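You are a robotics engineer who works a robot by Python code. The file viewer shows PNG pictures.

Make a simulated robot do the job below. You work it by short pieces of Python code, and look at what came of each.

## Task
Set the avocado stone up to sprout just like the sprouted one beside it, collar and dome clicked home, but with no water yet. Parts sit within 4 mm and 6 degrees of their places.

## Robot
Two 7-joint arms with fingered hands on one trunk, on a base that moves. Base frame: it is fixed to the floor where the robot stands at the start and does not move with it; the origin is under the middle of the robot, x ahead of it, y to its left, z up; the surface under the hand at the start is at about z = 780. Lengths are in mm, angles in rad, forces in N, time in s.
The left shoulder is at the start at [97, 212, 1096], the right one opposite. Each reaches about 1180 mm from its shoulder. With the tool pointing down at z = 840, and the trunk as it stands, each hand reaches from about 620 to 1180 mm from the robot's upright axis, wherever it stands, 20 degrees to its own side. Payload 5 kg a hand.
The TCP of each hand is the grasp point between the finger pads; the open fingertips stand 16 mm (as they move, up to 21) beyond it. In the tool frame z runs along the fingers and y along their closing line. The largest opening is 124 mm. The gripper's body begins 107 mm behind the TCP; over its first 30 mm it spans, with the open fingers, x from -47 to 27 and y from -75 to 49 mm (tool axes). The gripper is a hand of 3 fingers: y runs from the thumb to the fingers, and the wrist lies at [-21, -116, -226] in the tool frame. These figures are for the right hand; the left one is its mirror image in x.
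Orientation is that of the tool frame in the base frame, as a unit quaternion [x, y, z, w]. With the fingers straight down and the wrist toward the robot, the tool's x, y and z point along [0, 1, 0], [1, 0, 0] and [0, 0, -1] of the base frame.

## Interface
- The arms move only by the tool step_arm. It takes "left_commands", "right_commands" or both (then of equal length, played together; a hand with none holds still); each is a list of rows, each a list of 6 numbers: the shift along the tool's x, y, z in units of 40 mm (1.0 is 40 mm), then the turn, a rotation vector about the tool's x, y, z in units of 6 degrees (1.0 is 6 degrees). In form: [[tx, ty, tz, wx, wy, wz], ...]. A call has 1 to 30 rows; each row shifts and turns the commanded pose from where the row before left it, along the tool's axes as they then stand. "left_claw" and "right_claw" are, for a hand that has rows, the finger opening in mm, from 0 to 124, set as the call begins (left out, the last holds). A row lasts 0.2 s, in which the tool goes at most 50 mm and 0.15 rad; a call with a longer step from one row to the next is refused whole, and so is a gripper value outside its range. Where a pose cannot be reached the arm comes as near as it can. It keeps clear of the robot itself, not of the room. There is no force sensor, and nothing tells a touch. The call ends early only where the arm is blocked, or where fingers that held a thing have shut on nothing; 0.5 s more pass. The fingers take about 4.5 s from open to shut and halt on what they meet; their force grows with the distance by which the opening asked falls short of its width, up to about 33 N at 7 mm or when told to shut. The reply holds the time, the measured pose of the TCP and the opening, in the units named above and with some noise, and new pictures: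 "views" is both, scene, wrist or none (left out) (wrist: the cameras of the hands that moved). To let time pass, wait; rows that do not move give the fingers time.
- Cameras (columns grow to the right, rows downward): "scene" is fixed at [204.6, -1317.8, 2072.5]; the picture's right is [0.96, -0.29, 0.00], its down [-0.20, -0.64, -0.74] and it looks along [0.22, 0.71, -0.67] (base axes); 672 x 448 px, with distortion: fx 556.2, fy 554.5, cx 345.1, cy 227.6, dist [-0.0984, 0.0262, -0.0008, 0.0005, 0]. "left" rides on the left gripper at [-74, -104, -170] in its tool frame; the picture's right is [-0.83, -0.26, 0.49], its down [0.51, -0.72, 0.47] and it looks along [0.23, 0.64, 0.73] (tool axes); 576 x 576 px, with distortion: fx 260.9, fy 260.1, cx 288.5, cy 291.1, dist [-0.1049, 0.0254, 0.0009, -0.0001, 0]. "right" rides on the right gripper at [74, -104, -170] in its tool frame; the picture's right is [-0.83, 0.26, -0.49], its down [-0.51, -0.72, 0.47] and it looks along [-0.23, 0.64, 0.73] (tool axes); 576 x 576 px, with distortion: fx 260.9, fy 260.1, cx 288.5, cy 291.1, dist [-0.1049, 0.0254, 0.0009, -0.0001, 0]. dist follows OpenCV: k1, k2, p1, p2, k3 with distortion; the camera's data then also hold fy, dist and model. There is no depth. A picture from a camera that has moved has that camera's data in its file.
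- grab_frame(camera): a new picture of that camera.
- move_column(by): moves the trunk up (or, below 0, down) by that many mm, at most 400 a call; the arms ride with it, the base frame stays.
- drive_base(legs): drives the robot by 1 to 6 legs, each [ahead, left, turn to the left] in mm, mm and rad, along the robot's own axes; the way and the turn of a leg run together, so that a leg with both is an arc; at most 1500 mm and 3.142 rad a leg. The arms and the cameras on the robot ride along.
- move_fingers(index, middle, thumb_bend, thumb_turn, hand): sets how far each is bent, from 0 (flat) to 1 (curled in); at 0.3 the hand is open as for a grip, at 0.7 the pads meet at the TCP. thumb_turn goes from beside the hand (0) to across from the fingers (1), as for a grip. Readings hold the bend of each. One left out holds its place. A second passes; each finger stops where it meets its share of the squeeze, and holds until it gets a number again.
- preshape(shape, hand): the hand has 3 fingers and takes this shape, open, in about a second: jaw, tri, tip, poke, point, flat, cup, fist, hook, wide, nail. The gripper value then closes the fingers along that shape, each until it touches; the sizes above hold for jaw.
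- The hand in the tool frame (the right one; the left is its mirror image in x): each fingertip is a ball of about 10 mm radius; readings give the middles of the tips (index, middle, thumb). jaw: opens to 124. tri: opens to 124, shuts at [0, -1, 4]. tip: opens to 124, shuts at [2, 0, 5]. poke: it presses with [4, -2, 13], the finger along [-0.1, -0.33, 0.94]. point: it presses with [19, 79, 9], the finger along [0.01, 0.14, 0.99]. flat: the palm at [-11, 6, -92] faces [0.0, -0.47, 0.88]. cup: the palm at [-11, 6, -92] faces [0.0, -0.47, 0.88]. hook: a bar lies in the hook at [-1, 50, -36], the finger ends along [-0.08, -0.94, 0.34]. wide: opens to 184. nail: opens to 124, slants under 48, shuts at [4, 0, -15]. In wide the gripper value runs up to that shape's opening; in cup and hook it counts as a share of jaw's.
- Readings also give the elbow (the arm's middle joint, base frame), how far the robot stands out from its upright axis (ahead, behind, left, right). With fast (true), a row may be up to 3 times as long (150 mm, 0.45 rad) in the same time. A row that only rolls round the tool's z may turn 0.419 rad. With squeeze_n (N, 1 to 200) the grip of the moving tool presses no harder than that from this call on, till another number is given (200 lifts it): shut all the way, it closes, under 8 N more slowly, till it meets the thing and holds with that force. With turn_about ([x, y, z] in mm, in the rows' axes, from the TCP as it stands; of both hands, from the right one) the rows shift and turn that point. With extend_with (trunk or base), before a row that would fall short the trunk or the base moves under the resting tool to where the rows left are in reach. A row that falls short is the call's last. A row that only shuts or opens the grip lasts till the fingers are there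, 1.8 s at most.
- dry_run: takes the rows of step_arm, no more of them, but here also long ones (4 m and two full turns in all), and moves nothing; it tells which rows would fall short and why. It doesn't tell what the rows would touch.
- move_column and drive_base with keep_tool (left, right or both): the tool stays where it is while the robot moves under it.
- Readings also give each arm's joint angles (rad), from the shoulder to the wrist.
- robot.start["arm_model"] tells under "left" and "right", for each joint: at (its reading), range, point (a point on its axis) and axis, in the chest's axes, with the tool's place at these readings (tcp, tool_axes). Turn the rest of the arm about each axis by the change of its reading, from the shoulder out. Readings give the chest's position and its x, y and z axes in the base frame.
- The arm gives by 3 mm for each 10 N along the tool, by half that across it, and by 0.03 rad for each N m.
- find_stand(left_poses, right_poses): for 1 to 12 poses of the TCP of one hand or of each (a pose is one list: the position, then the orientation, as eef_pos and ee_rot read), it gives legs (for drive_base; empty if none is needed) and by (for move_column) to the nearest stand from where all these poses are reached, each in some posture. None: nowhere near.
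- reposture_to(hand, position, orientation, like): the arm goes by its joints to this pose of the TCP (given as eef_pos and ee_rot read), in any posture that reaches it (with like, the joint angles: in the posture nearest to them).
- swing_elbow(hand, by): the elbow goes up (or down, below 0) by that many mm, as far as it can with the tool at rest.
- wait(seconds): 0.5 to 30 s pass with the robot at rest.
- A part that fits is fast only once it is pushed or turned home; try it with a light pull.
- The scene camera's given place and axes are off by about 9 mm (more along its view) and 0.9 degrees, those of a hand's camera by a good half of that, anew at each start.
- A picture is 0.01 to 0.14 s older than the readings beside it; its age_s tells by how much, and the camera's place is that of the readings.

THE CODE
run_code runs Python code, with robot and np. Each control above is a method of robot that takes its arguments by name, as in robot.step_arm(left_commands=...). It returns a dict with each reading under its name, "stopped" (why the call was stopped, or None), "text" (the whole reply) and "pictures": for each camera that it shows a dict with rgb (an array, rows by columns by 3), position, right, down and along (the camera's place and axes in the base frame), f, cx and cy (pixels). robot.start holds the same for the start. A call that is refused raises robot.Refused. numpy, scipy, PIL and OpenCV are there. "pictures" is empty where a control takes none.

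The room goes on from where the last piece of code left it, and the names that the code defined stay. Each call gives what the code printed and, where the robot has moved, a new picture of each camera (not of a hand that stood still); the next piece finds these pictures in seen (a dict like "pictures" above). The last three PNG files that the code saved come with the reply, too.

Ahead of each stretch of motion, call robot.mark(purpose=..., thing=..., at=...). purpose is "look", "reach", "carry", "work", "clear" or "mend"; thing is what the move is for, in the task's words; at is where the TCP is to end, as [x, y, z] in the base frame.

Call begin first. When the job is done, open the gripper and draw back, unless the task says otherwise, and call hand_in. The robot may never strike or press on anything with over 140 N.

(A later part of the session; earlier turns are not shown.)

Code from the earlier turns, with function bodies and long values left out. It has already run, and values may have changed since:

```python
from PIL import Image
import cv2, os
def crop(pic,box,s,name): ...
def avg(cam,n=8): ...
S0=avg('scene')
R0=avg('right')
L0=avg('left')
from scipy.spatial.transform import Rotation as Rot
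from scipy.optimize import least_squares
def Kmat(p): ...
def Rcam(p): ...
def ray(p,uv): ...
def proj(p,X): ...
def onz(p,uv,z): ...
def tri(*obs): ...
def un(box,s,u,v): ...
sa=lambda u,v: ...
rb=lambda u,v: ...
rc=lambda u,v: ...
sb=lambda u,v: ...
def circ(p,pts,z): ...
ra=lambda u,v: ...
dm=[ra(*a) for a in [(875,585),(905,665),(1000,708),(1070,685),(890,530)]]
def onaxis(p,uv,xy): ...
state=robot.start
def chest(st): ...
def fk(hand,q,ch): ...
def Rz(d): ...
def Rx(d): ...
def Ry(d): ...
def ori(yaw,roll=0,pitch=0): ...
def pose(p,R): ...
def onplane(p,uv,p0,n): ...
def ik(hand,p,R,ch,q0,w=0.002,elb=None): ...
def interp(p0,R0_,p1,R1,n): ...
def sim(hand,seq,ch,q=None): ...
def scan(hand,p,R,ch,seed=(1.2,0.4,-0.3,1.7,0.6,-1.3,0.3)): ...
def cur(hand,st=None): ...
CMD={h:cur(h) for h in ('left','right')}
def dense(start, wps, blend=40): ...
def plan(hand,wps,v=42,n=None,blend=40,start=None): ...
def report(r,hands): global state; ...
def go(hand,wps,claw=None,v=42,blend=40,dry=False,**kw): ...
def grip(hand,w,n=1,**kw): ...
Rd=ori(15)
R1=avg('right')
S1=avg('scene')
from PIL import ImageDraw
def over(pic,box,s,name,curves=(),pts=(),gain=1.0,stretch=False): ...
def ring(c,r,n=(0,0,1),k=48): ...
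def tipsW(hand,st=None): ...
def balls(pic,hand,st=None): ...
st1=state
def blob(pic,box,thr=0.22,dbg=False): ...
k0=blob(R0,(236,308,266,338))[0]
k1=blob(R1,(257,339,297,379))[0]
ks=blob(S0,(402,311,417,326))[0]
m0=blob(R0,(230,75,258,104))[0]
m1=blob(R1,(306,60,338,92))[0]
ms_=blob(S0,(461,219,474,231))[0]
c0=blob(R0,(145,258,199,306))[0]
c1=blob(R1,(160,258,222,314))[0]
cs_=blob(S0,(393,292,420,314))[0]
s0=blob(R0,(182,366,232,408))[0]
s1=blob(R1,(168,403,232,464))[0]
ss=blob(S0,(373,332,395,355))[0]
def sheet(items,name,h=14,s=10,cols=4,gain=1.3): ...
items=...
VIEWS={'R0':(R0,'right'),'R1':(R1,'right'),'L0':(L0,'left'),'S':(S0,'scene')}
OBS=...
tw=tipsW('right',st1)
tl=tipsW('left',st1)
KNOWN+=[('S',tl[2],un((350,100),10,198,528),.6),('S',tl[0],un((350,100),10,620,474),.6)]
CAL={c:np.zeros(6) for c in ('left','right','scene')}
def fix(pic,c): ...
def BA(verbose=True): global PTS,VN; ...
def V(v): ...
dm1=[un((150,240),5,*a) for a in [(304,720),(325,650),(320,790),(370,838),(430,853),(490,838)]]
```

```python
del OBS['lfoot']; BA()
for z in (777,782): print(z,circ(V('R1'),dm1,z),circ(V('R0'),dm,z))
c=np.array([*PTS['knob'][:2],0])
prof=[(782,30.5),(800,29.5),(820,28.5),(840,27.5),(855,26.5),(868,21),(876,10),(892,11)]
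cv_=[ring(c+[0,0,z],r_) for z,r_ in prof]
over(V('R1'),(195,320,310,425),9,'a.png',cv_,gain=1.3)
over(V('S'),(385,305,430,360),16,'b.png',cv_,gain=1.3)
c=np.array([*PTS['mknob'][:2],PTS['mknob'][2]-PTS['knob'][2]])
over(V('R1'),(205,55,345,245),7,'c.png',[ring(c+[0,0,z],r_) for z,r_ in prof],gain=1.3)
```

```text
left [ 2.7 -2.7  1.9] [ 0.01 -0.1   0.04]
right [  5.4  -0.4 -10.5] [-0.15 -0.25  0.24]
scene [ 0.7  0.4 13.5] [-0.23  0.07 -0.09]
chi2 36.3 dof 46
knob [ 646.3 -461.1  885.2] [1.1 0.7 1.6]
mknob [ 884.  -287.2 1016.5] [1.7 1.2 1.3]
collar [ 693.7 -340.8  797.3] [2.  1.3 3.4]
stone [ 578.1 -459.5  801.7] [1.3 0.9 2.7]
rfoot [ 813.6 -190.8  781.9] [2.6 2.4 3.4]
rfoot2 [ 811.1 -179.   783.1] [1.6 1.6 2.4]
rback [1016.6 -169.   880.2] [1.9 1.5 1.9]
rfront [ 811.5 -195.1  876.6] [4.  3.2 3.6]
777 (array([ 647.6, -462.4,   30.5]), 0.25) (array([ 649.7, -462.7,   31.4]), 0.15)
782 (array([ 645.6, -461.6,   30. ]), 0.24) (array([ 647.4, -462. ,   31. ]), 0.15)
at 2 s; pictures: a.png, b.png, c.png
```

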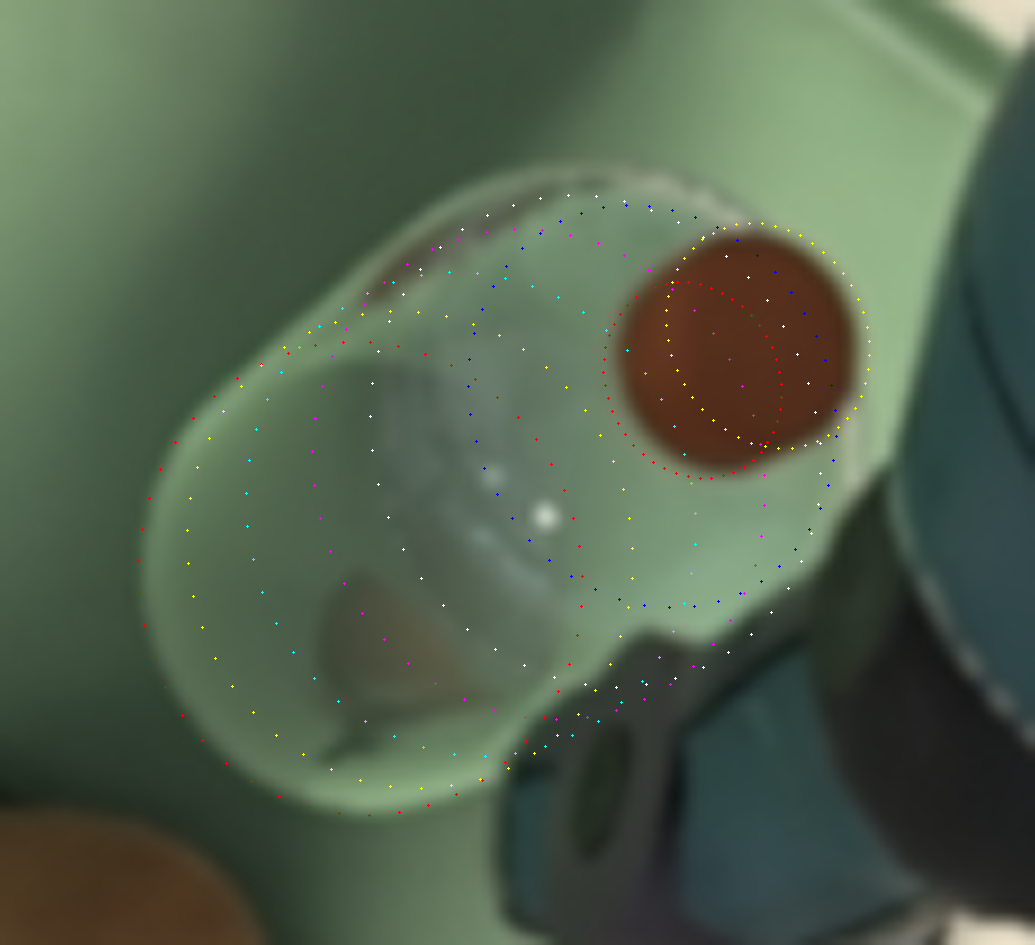

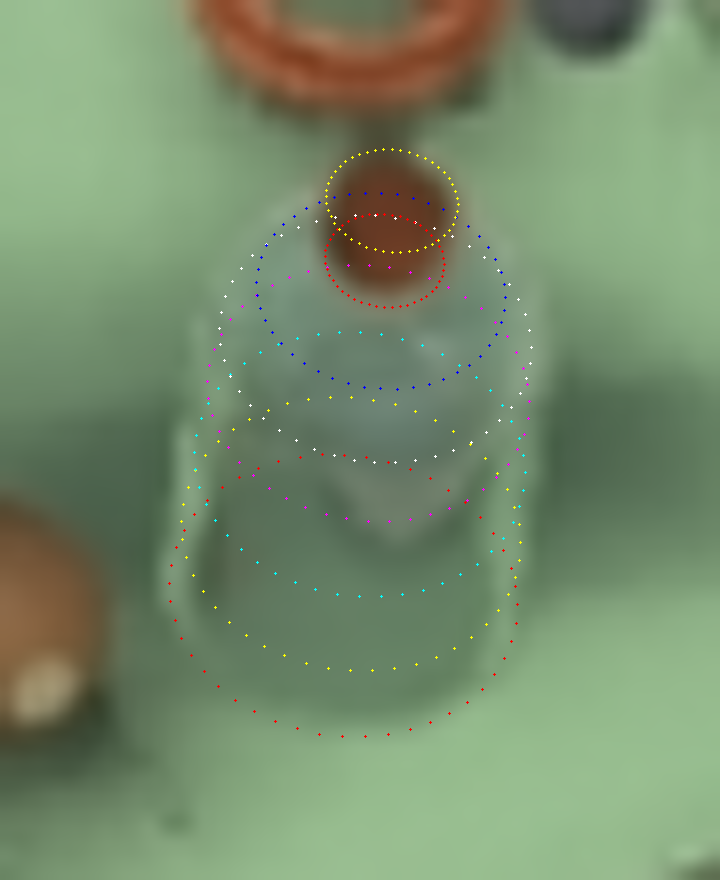

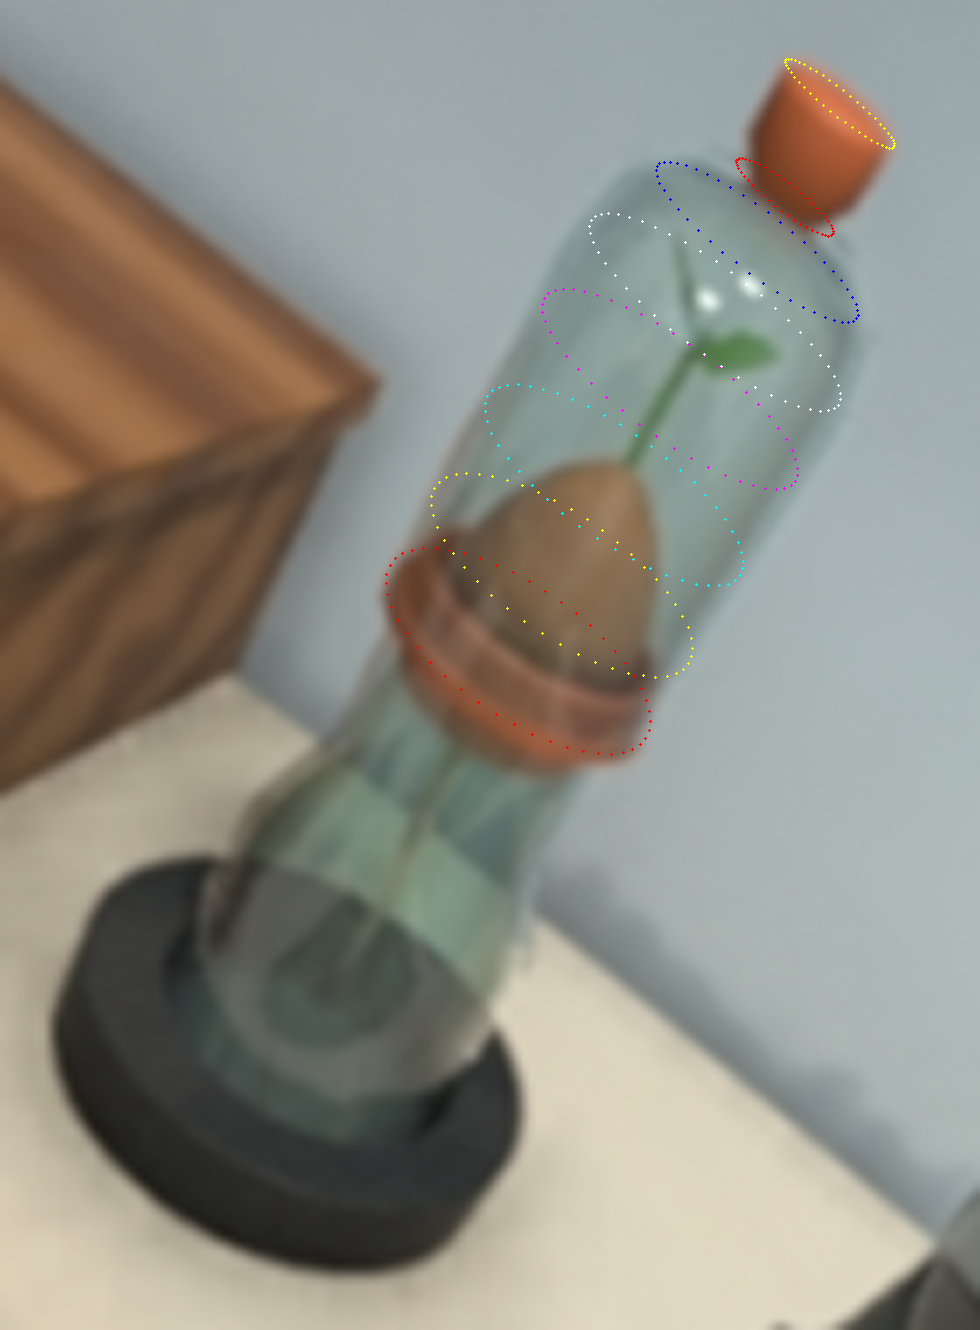

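```python
tgt=np.array([646.4,-461.3,848])+Rd[:,0]*3.5
robot.mark(purpose='reach',thing='dome',at=list(tgt))
r=go('right',[(tgt+[0,0,35],Rd),(tgt,Rd)],v=25,blend=15)
R2=avg('right',4); st2=state; VIEWS['R2']=(R2,'right')
over(fix(R2,'right'),(130,200,400,480),4,'a.png',cv_+balls(R2,'right'),gain=1.3)
```

```text
t 3.0 stopped None chest [81.3, 0.1, 1108.0]
right [ 646.5 -457.7  847.7] err [ 1.   0.2 -0.3] rot err deg [ 0.    0.   -0.05] w 89.6 tips [[8.4, 53.6, 4.6], [-16.3, 53.9, 4.7], [-0.3, -55.2, 2.3]] elbow [139.1, -693.1, 1108.5] q [0.297, 1.602, 0.255, 2.068, 1.368, -0.873, 0.323]
at 3 s; pictures: scene, right, a.png
```

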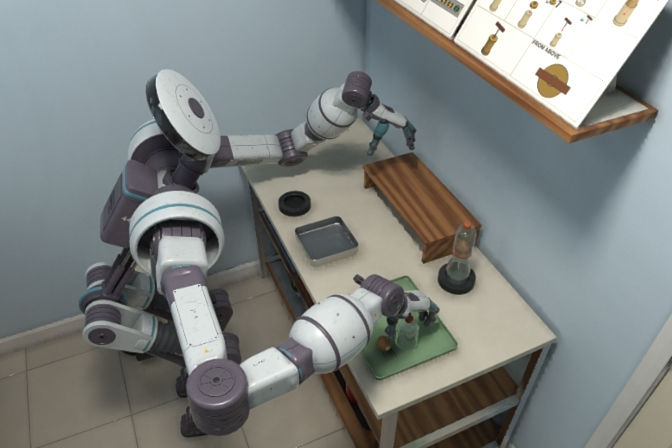

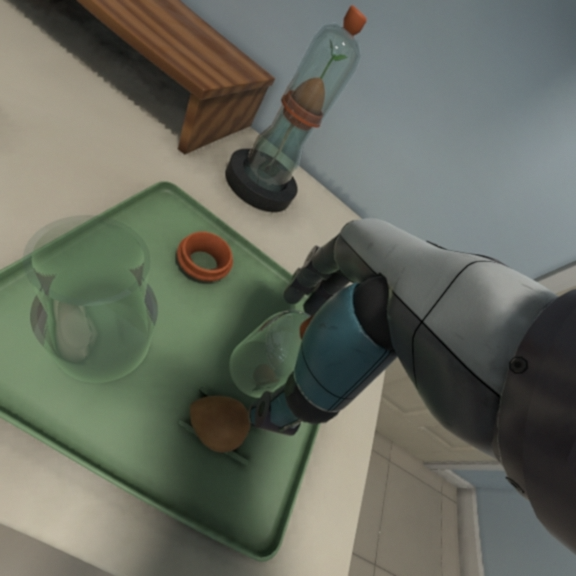

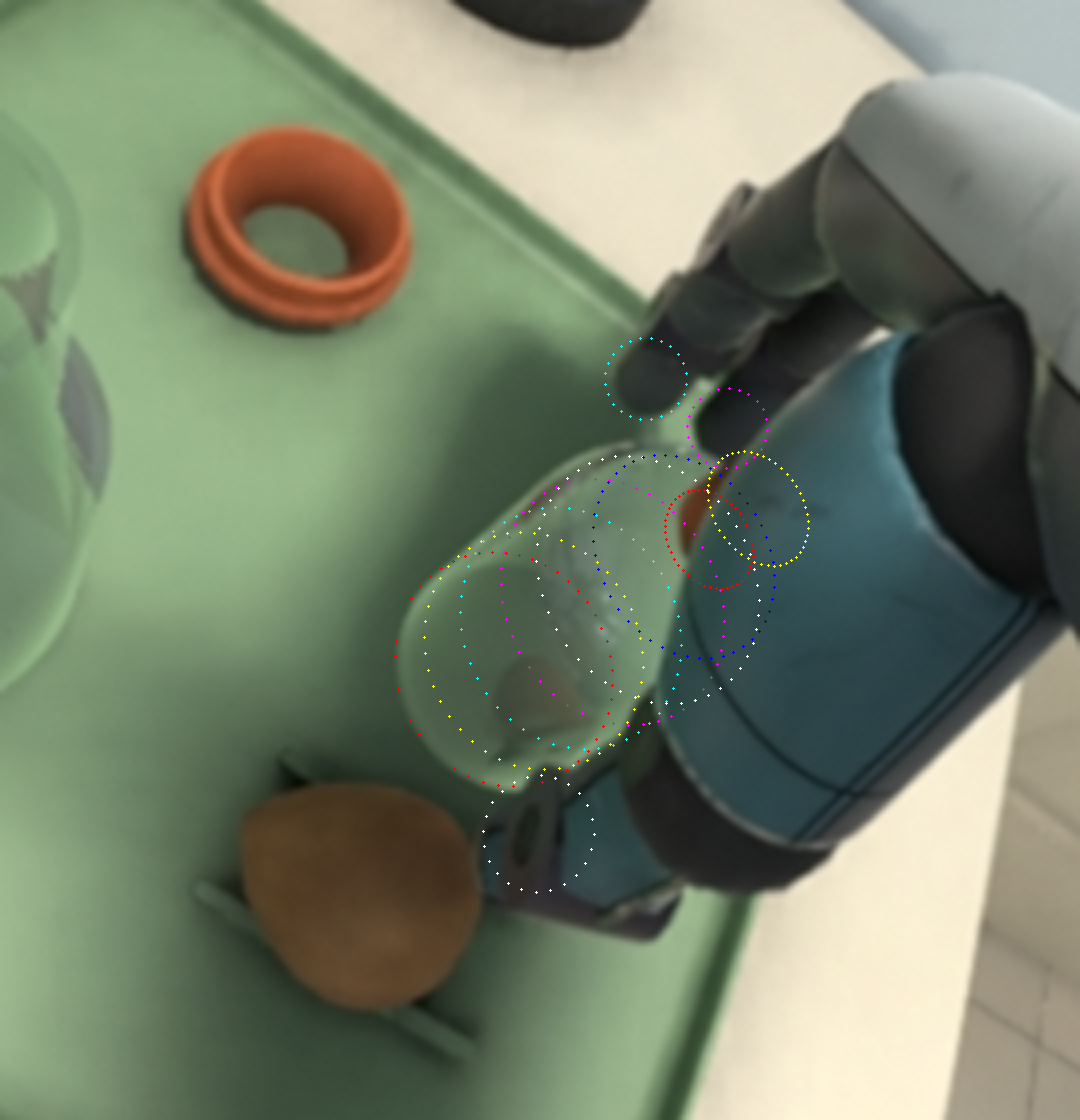

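```python
r=grip('right',0,squeeze_n=25)
R3=avg('right',4); st3=state; S3=avg('scene',4)
over(fix(R3,'right'),(200,260,360,440),6,'a.png',[cv_[0]]+balls(R3,'right'),gain=1.3)
over(fix(S3,'scene'),(365,275,455,365),10,'b.png',[cv_[0]]+balls(S3,'right'),gain=1.3)
print(r['text'])
```

```text
t 5.3 stopped None chest [81.3, 0.2, 1108.0]
right [ 646.4 -457.8  847.5] err [ 0.9  0.1 -0.5] rot err deg [-0.16 -0.02 -0.05] w 50.6 tips [[7.9, 34.8, 4.4], [-15.9, 34.0, 4.6], [0.3, -36.3, 3.0]] elbow [139.1, -693.1, 1108.5] q [0.297, 1.602, 0.255, 2.068, 1.368, -0.873, 0.323]
time: 5.3
left_eef_pos: [803.2, 119.9, 1027.3]
left_ee_rot: [0.707, 0.707, 0.0, -0.001]
left_width: 124.0
left_shape: jaw
left_bend: [0.3, 0.3, 0.3, 0.97]
left_fingertips: [[-9.5, 70.8, 3.7], [16.7, 71.9, 5.0], [0.1, -71.7, 2.3]]
left_joint angles: [1.724, 0.386, -0.527, 1.841, 0.602, -2.011, 0.653]
left_elbow: [510.5, 377.7, 919.5]
right_eef_pos: [646.4, -457.8, 847.5]
right_ee_rot: [0.609, 0.793, -0.001, 0.001]
right_width: 50.6
right_shape: jaw
right_bend: [0.54, 0.54, 0.55, 1.0]
right_fingertips: [[7.9, 34.8, 4.4], [-15.9, 34.0, 4.6], [0.3, -36.3, 3.0]]
right_joint angles: [0.297, 1.602, 0.255, 2.068, 1.368, -0.873, 0.323]
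right_elbow: [139.1, -693.1, 1108.5]
right joints allow a turn about the tool's z of: [2.793, -3.316]
trunk travel left (down, up): [-285.0, 279.0]
robot x, y, heading: [-1.9, -0.1, 0.002]
stands out: [899.0, 296.0, 463.0, 769.0]
chest position: [81.3, 0.2, 1108.0]
chest axes: [[0.8122, 0.0, -0.5834], [0.0, 1.0, 0.0], [0.5834, 0.0, 0.8122]]
at 5 s; pictures: scene, right, a.png, b.png
```

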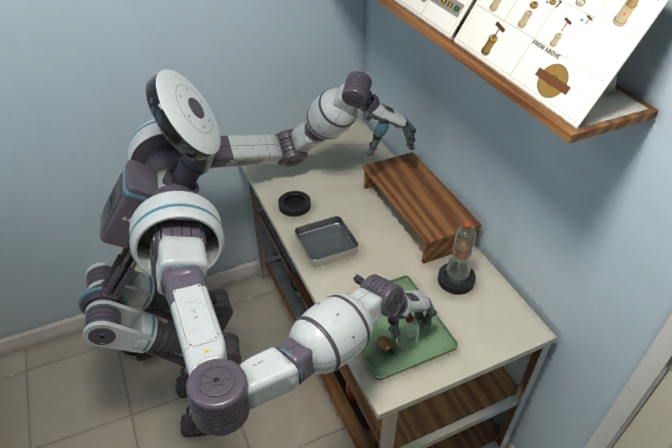

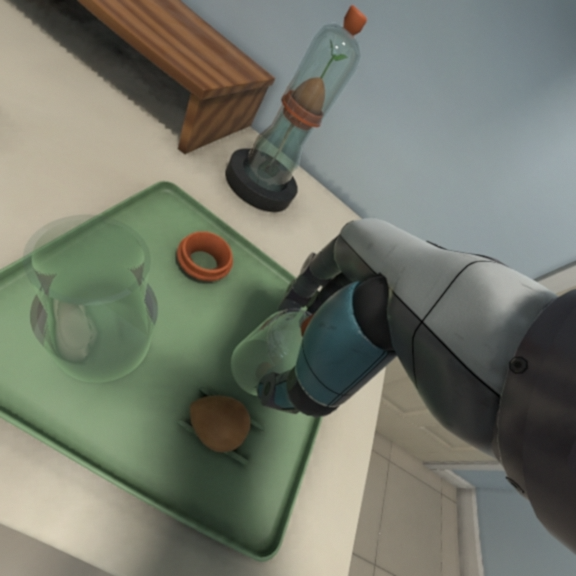

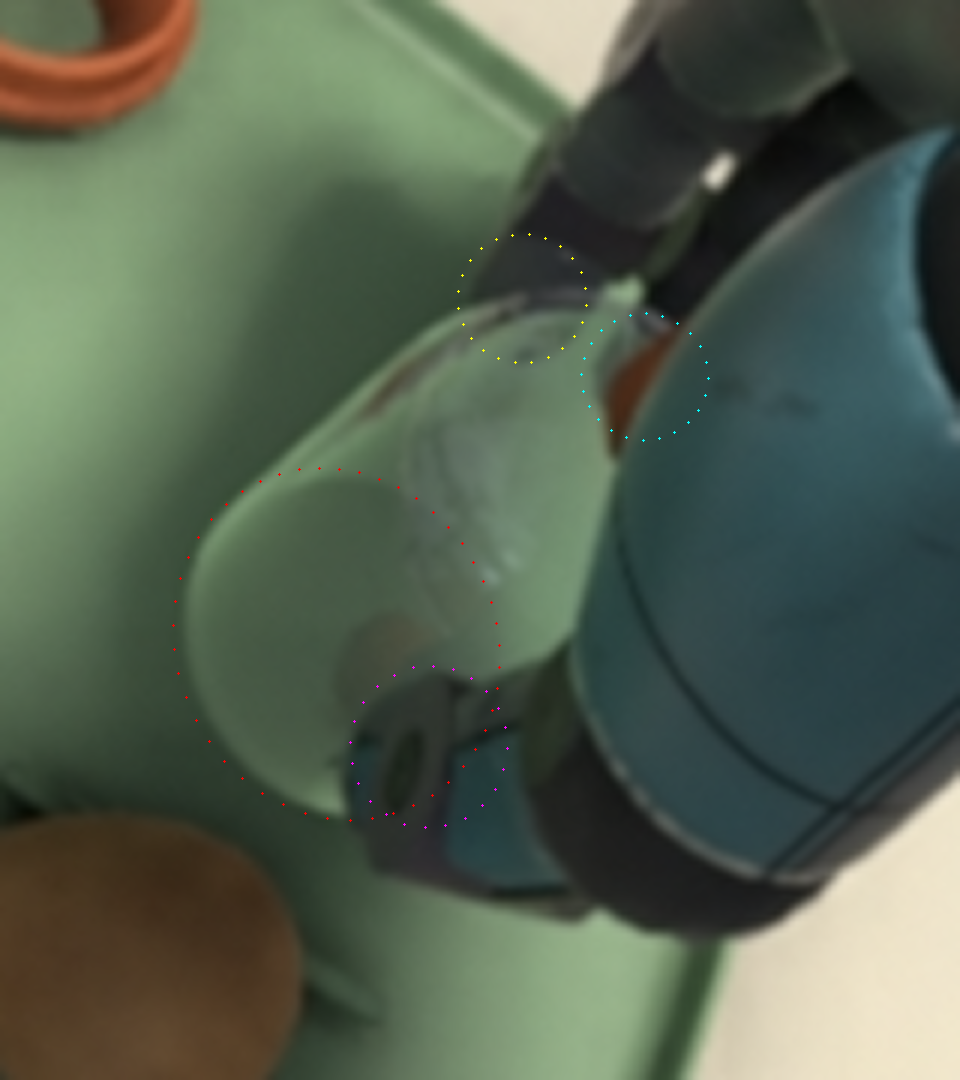

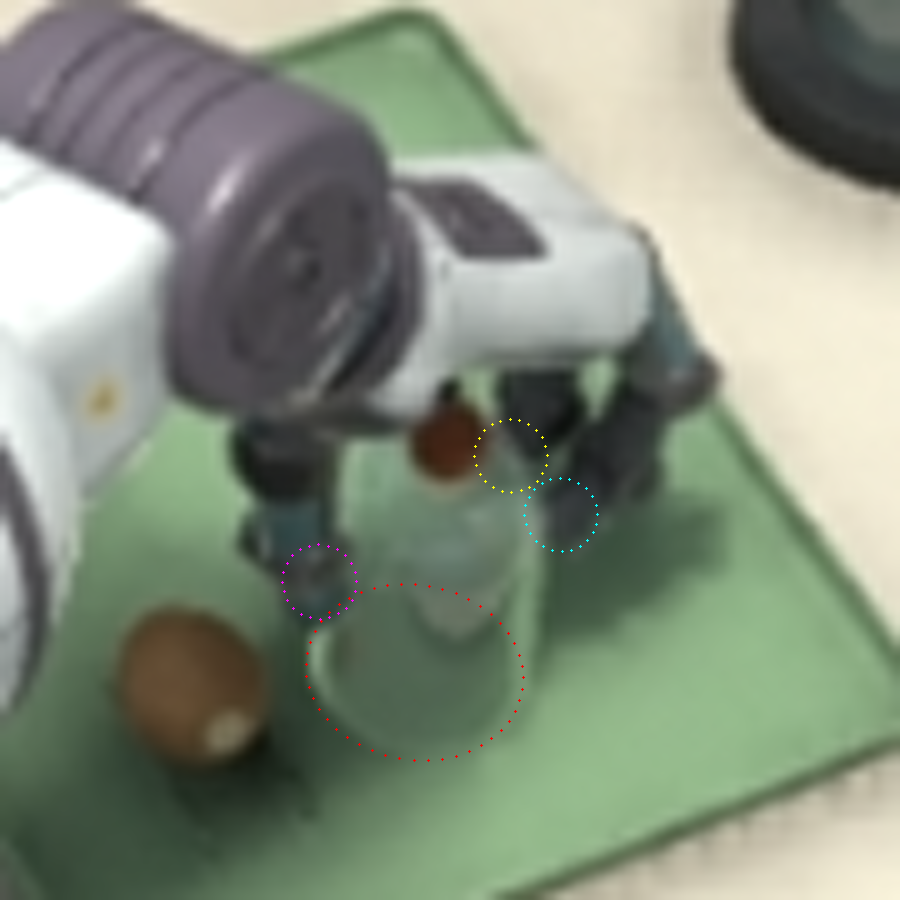

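```python
Sf=fix(S0,'scene')
print('wall foot',onz(Sf,(2,356),0).round(0),onz(Sf,(258,275),0).round(0),'corner',onz(fix(L0,'left'),(120.5,455.5),781).round(0))
tgt=CMD['right'][0]+[0,0,65]
robot.mark(purpose='carry',thing='dome',at=list(tgt))
r=go('right',[(tgt,Rd)],v=25)
R4=avg('right',4); st4=state; VIEWS['R4']=(R4,'right'); S4=avg('scene',4)
over(fix(R4,'right'),(200,260,360,440),6,'a.png',[cv_[0]+[0,0,65]]+balls(R4,'right'),gain=1.3)
over(fix(S4,'scene'),(365,255,455,365),10,'b.png',[cv_[0]+[0,0,65]]+balls(S3,'right'),gain=1.3)
```

```text
wall foot [-876.  503.    0.] [350. 664.   0.] corner [895. 717. 781.]
t 6.8 stopped None chest [81.3, 0.1, 1108.0]
right [ 645.9 -457.5  914.6] err [0.4 0.4 1.6] rot err deg [-0.14 -0.18 -0.05] w 50.1 tips [[7.9, 34.8, 4.4], [-16.4, 35.5, 4.9], [0.3, -36.3, 3.0]] elbow [135.5, -689.7, 1112.8] q [0.384, 1.606, 0.314, 2.065, 1.457, -0.997, 0.293]
at 7 s; pictures: scene, right, a.png, b.png
```

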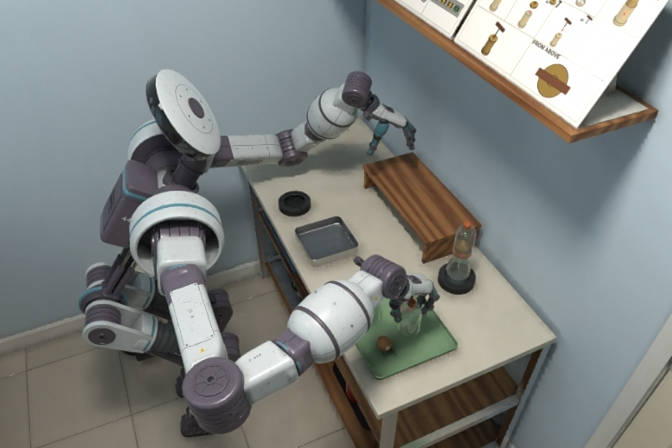

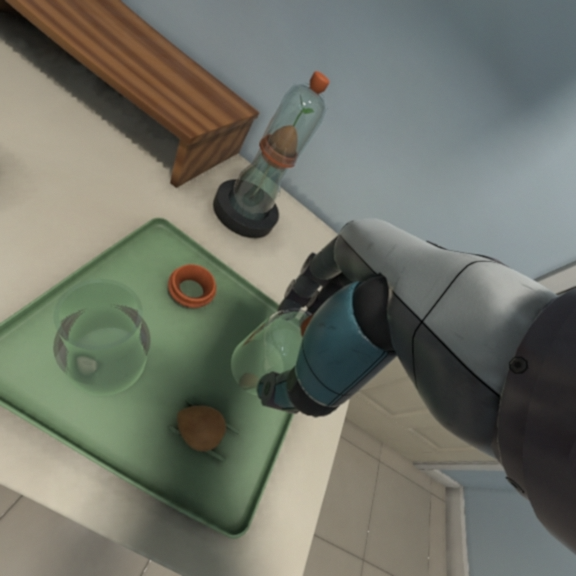

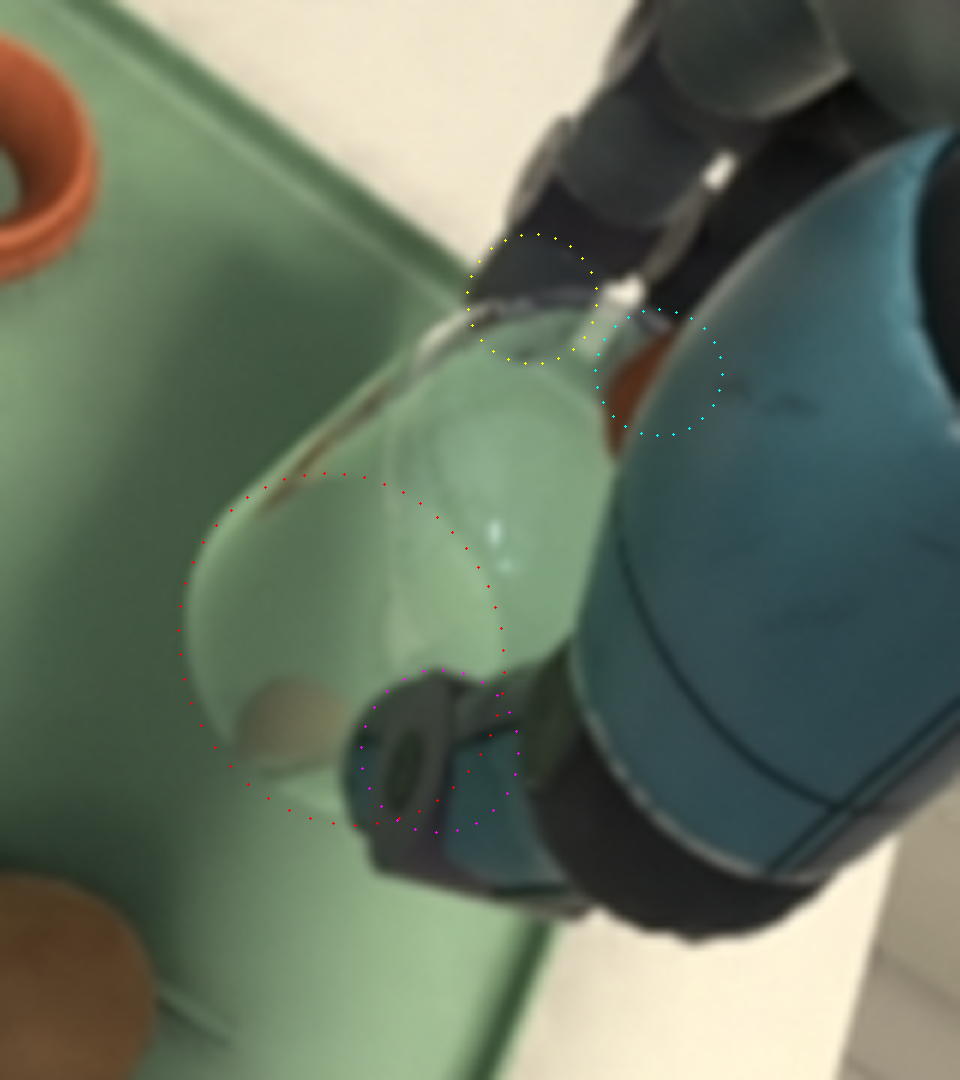

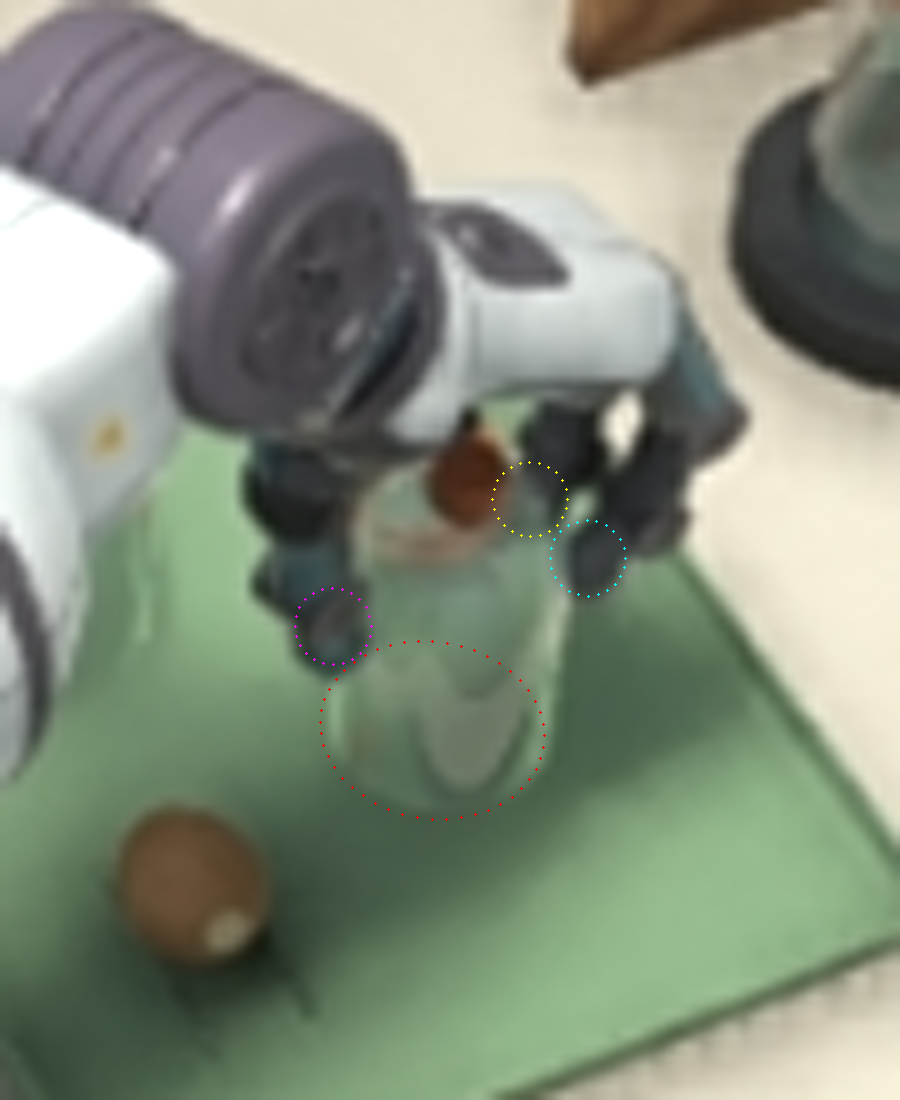

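```python
robot.mark(purpose='reach',thing='glass vase',at=[647,-7,1200])
r=robot.drive_base(legs=[[-160,-190,0.1]]); report(r,['left','right']); print(r['robot x, y, heading'])
L1=avg('left',4); R5=avg('right',4); S5=avg('scene',4); st5=state
VIEWS['L1']=(L1,'left');VIEWS['R5']=(R5,'right')
if r['stopped'] is None:
    r=robot.move_column(by=170); report(r,['left','right']); print(r['text'])
CMD={h:cur(h) for h in ('left','right')}
L2=avg('left',4); R6=avg('right',4); S6=avg('scene',8); st6=state
VIEWS['L2']=(L2,'left');VIEWS['R6']=(R6,'right')
crop(L1,(0,0,576,576),2,'a.png');crop(R5,(0,0,576,576),2,'b.png')
```

```text
t 9.2 stopped None chest [-69.7, -188.2, 1107.5]
left [ 636.8    2.5 1026.7] err [-166.3 -117.5   -0.6] rot err deg [ 0.   -0.    5.75] w 124.0 tips [[-9.5, 70.8, 3.7], [16.7, 71.9, 5.0], [0.1, -71.7, 2.3]] elbow [321.1, 226.6, 919.7] q [1.724, 0.386, -0.527, 1.841, 0.602, -2.011, 0.653]
right [ 539.2 -587.1  913.2] err [-106.3 -129.2    0.2] rot err deg [-0.23 -0.11  5.78] w 50.1 tips [[7.9, 34.8, 4.4], [-16.4, 35.5, 4.9], [0.3, -36.3, 3.0]] elbow [53.4, -873.5, 1113.5] q [0.382, 1.606, 0.314, 2.065, 1.457, -0.997, 0.293]
[-148.6, -195.2, 0.102]
t 11.9 stopped None chest [-102.9, -195.1, 1271.4]
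left [ 637.     0.  1195.1] err [-166.1 -120.   167.8] rot err deg [0.09 0.08 5.75] w 124.0 tips [[-9.5, 70.8, 3.7], [16.7, 71.9, 5.0], [0.1, -71.7, 2.3]] elbow [301.3, 187.3, 1081.3] q [1.529, 0.302, -0.457, 1.749, 0.494, -2.004, 0.539]
right [ 538.  -588.3 1082.3] err [-107.5 -130.4  169.3] rot err deg [-0.25  0.05  5.78] w 49.1 tips [[7.9, 34.8, 4.4], [-14.1, 35.1, 4.9], [0.3, -36.3, 3.0]] elbow [50.5, -857.0, 1372.9] q [0.154, 1.819, 0.22, 1.995, 1.578, -0.784, 0.295]
time: 11.9
left_eef_pos: [637.0, 0.0, 1195.1]
left_ee_rot: [0.671, 0.742, 0.0, -0.002]
left_width: 124.0
left_shape: jaw
left_bend: [0.3, 0.3, 0.3, 0.97]
left_fingertips: [[-9.5, 70.8, 3.7], [16.7, 71.9, 5.0], [0.1, -71.7, 2.3]]
left_joint angles: [1.529, 0.302, -0.457, 1.749, 0.494, -2.004, 0.539]
left_elbow: [301.3, 187.3, 1081.3]
right_eef_pos: [538.0, -588.3, 1082.3]
right_ee_rot: [0.568, 0.823, -0.002, 0.001]
right_width: 49.1
right_shape: jaw
right_bend: [0.54, 0.54, 0.56, 1.0]
right_fingertips: [[7.9, 34.8, 4.4], [-14.1, 35.1, 4.9], [0.3, -36.3, 3.0]]
right_joint angles: [0.154, 1.819, 0.22, 1.995, 1.578, -0.784, 0.295]
right_elbow: [50.5, -857.0, 1372.9]
trunk travel left (down, up): [-455.0, 109.0]
robot x, y, heading: [-148.8, -195.7, 0.102]
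stands out: [900.0, 260.0, 424.0, 762.0]
chest position: [-102.9, -195.1, 1271.4]
chest axes: [[0.9006, 0.0913, -0.4249], [-0.1007, 0.9949, 0.0003], [0.4228, 0.0425, 0.9052]]
at 12 s; pictures: scene, right, left, a.png, b.png
```

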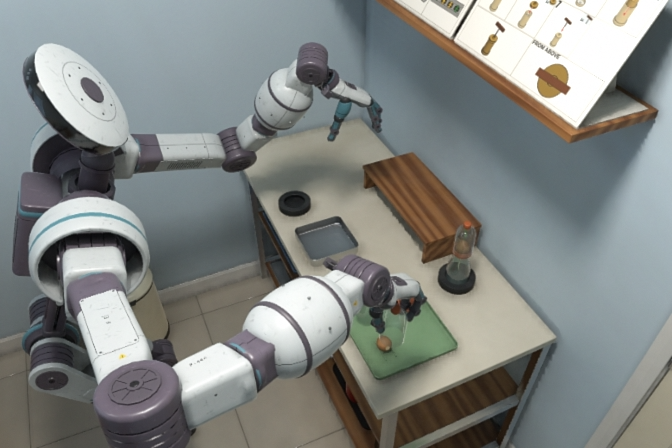

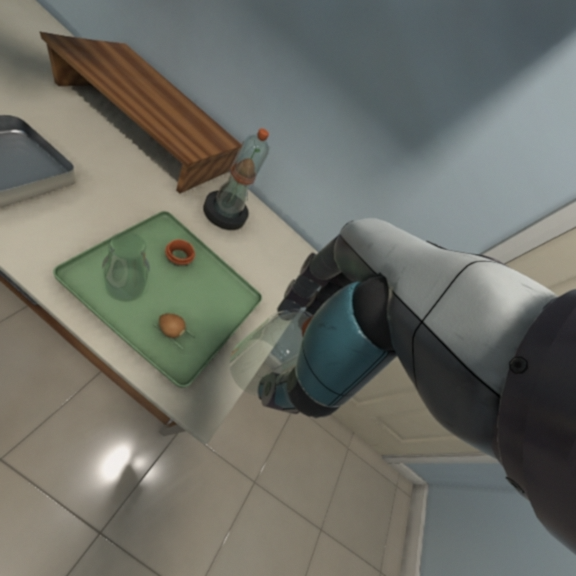

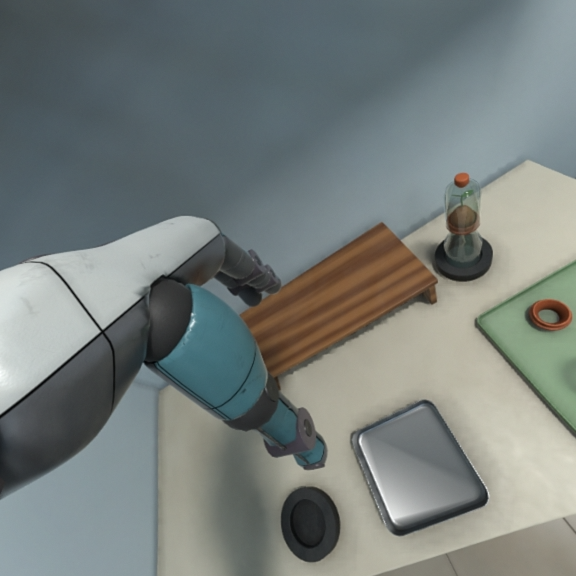

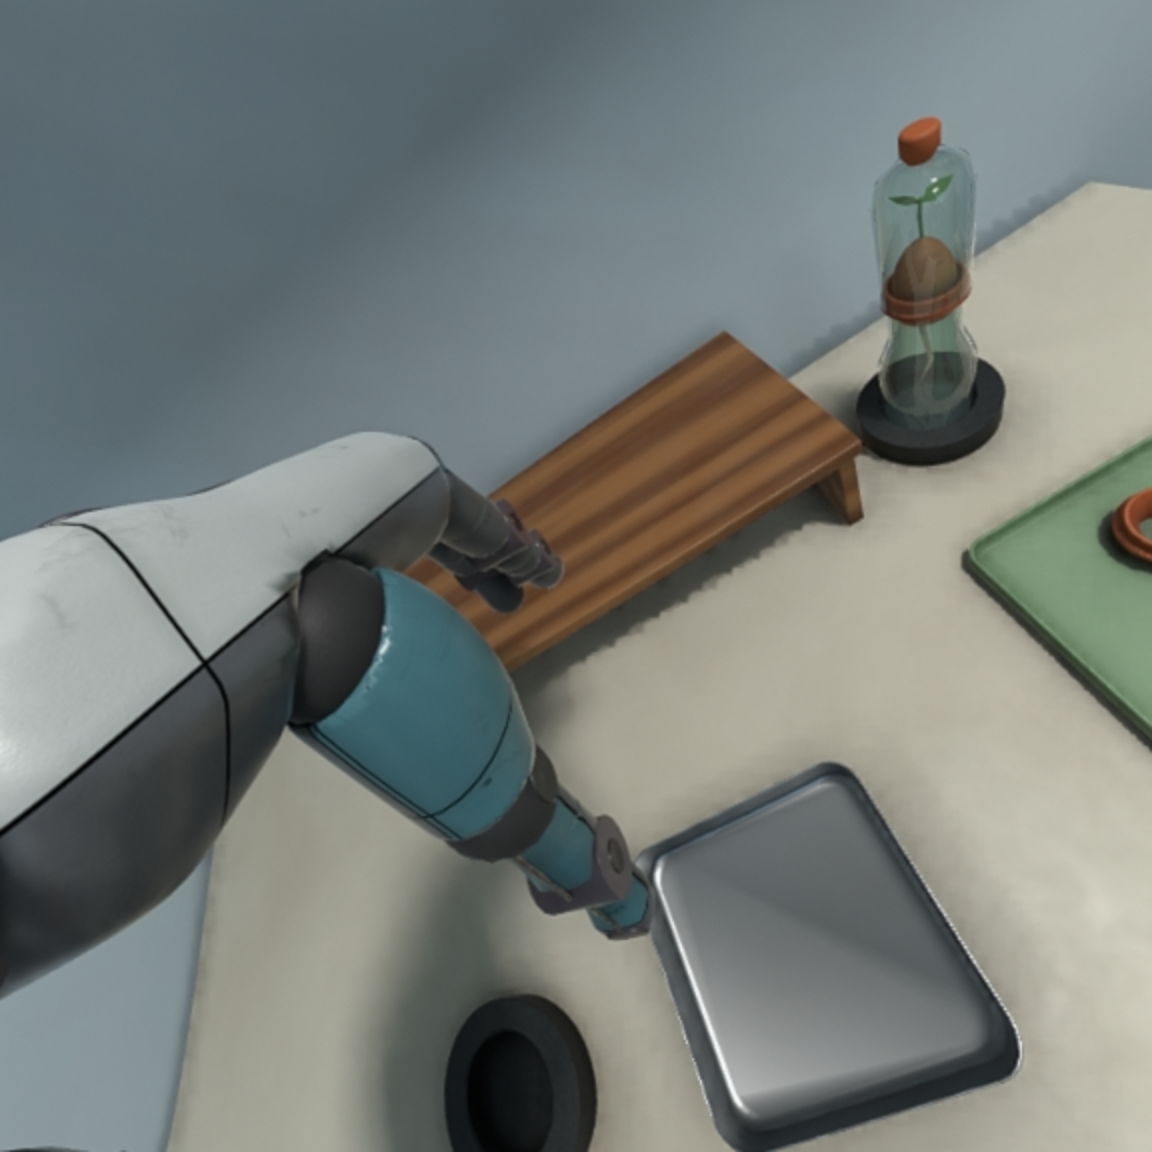

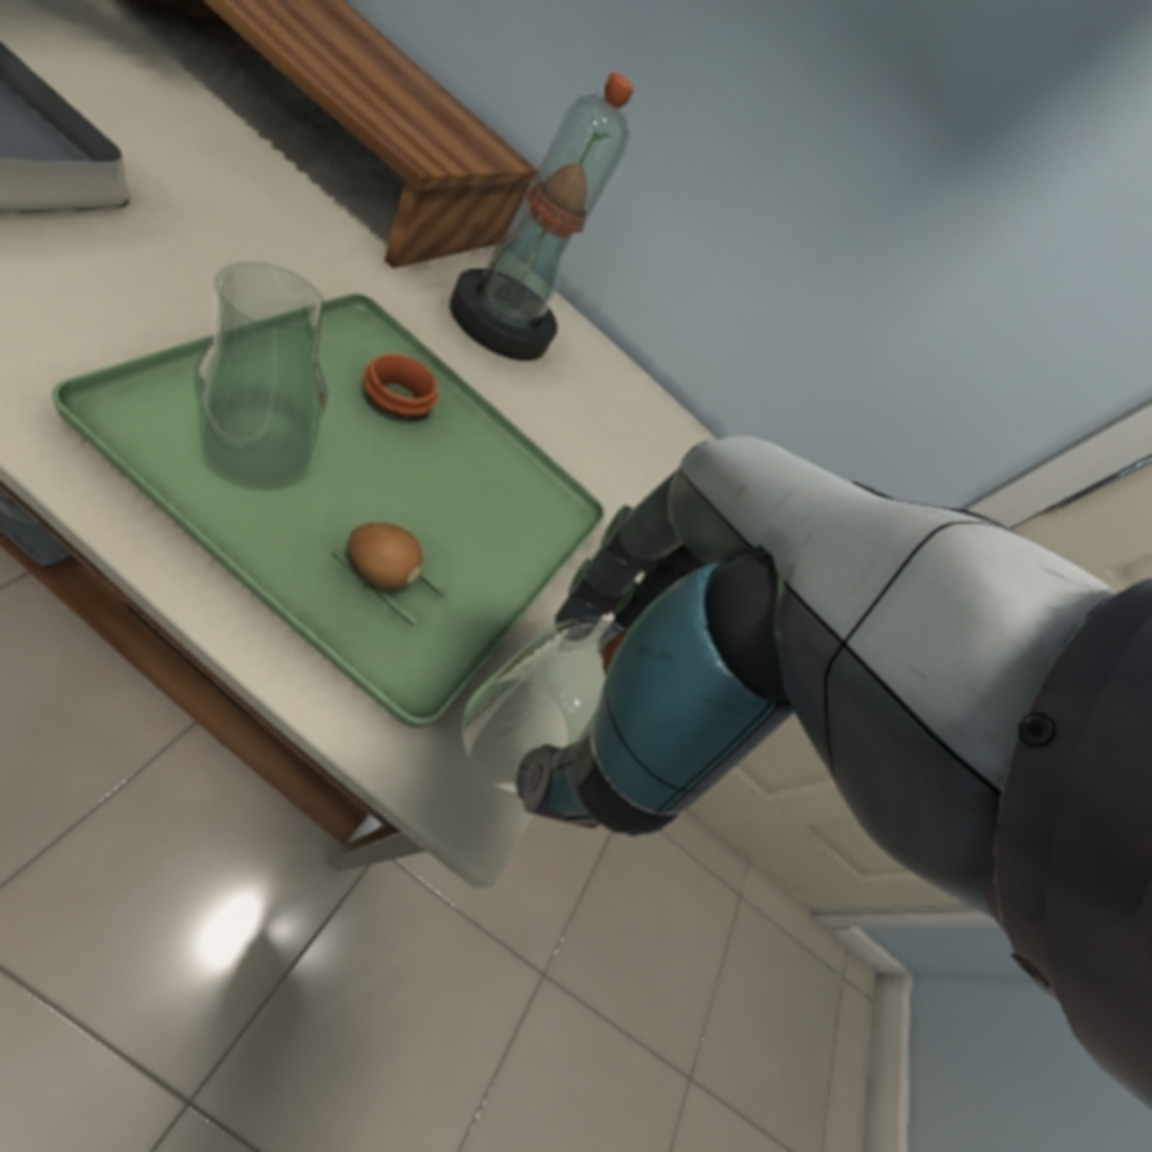

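```python
def autoblob(name,v,rad,sig):
    pic=fix(*VIEWS[v]); X=PTS[name]; uv=proj(pic,ring(X,rad,X-pic['position']))
    box=(int(uv[:,0].min()),int(uv[:,1].min()),int(uv[:,0].max())+2,int(uv[:,1].max())+2)
    if min(box)<0 or max(box)>576: return None
    c=blob(pic,box)[0]; OBS[name]=[o for o in OBS[name] if o[0]!=v]+[(v,c,sig)]
    print(name,v,c.round(1),(c-proj(pic,X)[0]).round(1))
for v in ('R2','R4','R5','R6','L1','L2'):
    autoblob('mknob',v,22,.3); autoblob('collar',v,38,.7); autoblob('stone',v,33,.7)
items=[];lab=[]
for n in ('rfoot','rfoot2','rback'):
    for v in ('R2','R4','R5','R6','L1','L2'):
        pic=fix(*VIEWS[v]); items.append((pic,proj(pic,PTS[n])[0])); lab.append((n,v))
sheet(items,'a.png',h=10,s=10,cols=6)
```

```text
collar R2 [204.7 256. ] [-0.3  0.1]
stone R2 [219.8 422.2] [-0.3  2.2]
mknob R4 [318.7  81.8] [ 0.1 -0.7]
collar R4 [191.9 285.6] [-0.5 -0. ]
stone R4 [201.1 426.9] [-0.9  0.6]
mknob R5 [308.8  44.4] [-0.3 -0.8]
collar R5 [200.1 192.1] [ 0.1 -0.8]
stone R5 [192.6 276.9] [ 0.4 -0.8]
mknob R6 [262.6 133.7] [ 0.7 -0.1]
collar R6 [179.7 251.8] [ 1.1 -0.3]
stone R6 [171.7 324.8] [ 1.5 -0.4]
mknob L1 [459.6  69.6] [ 3.3 -1.5]
mknob L2 [461.6 179.1] [2.5 0.1]
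at 12 s; pictures: a.png
```

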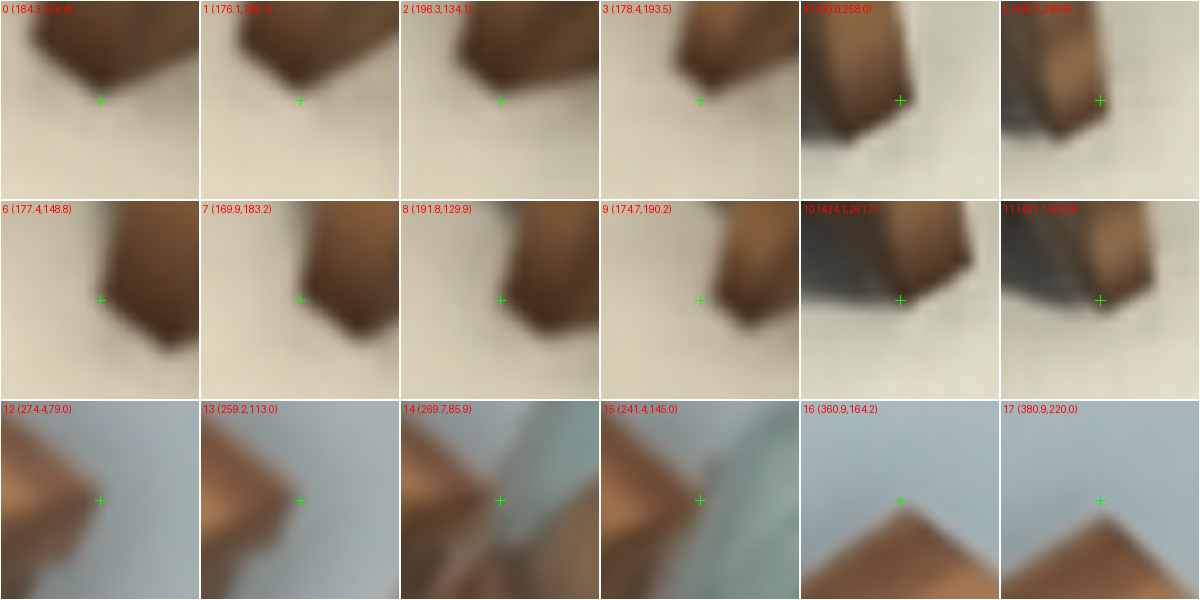

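```python
offs=[(0,.1),(0,-.3),(0,0),(1.1,0),(1.7,.3),(1,1.8),(-.3,-.2),(-.3,-.3),(0,.2),(1,-.1),(.7,1.1),(.2,1.7),(.5,-.5),(.1,-.5),None,None,(.7,.5),(.5,1.2)]
for (n,v),(pic,uv),o in zip(lab,items,offs):
    if o: OBS[n].append((v,uv+o,.4))
OBS['collar'].append(('L2',blob(L2,(522,292,576,338))[0],.7))
OBS['mknob'].append(('R2',blob(R2,(336,0,374,42))[0],.3))
BA()
from scipy.ndimage import map_coordinates, gaussian_filter
from scipy.spatial import ConvexHull
def darkblob(pic,box,thr):
    a=np.asarray(pic['rgb'],float)[box[1]:box[3],box[0]:box[2]].mean(2)
    a=cv2.resize(a,None,fx=4,fy=4,interpolation=cv2.INTER_CUBIC)
    cs,_=cv2.findContours((a<thr).astype(np.uint8),cv2.RETR_EXTERNAL,cv2.CHAIN_APPROX_NONE); c=max(cs,key=cv2.contourArea)
    c=(c[::8,0,:]+0.5)/4-0.5+box[:2]
    return c[(c[:,0]>box[0]+2)&(c[:,0]<box[2]-3)&(c[:,1]>box[1]+2)&(c[:,1]<box[3]-3)]
def hulld(pic,X,pts):
    h=ConvexHull(proj(pic,X)); return (pts@h.equations[:,:2].T+h.equations[:,2]).max(1)
SC={'L1':darkblob(L1,(210,485,310,576),85),'L2':darkblob(L2,(270,478,352,572),88),'S':darkblob(S6,(270,183,320,223),95)}
f=least_squares(lambda a:np.concatenate([hulld(V(v),np.vstack([ring((a[0],a[1],a[2]),a[4],k=90),ring((a[0],a[1],a[3]),a[4],k=90)]),c) for v,c in SC.items()]),[488,220,781,803,58])
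print('stand',f.x.round(1),f.fun.std()); stand=f.x
cs=[ring((*stand[:2],stand[3]),stand[4]),ring((*stand[:2],stand[3]),37),ring((*stand[:2],stand[3]-15),35)]
over(V('L2'),(270,478,352,572),10,'a.png',cs,gain=2.5)
vp=[(783,33),(820,40),(885,27)]
cs=[ring((574,-341,z),r_) for z,r_ in vp]
over(V('R5'),(80,120,180,255),8,'b.png',cs,stretch=True)
over(V('R2'),(10,200,175,395),6,'c.png',cs,stretch=True)
```

```text
left [ 2.5 -1.2  5.1] [-0.34  0.01 -0.01]
right [ 6.9 -0.7 -9.2] [-0.1   0.06  0.23]
scene [ 0.3  0.8 16.3] [-0.25  0.05 -0.12]
chi2 61.8 dof 108
knob [ 646.2 -461.1  886. ] [1.1 0.7 1.5]
mknob [ 882.9 -288.1 1016.3] [1.2 0.8 1.2]
collar [ 692.5 -341.3  799.2] [1.2 0.8 1.8]
stone [ 577.9 -459.7  803.3] [1.1 0.8 1.8]
rfoot [ 814.  -190.2  781. ] [1.3 0.9 1.6]
rfoot2 [ 812.7 -177.   780.8] [1.2 0.9 1.6]
rback [1017.7 -168.1  879.1] [1.6 1.  1.5]
rfront [ 811.5 -195.2  876.4] [4.  3.1 3.5]
stand [492.4 198.1 805.7 839.6  57.3] 4.097641905839628
at 12 s; pictures: a.png, b.png, c.png
```

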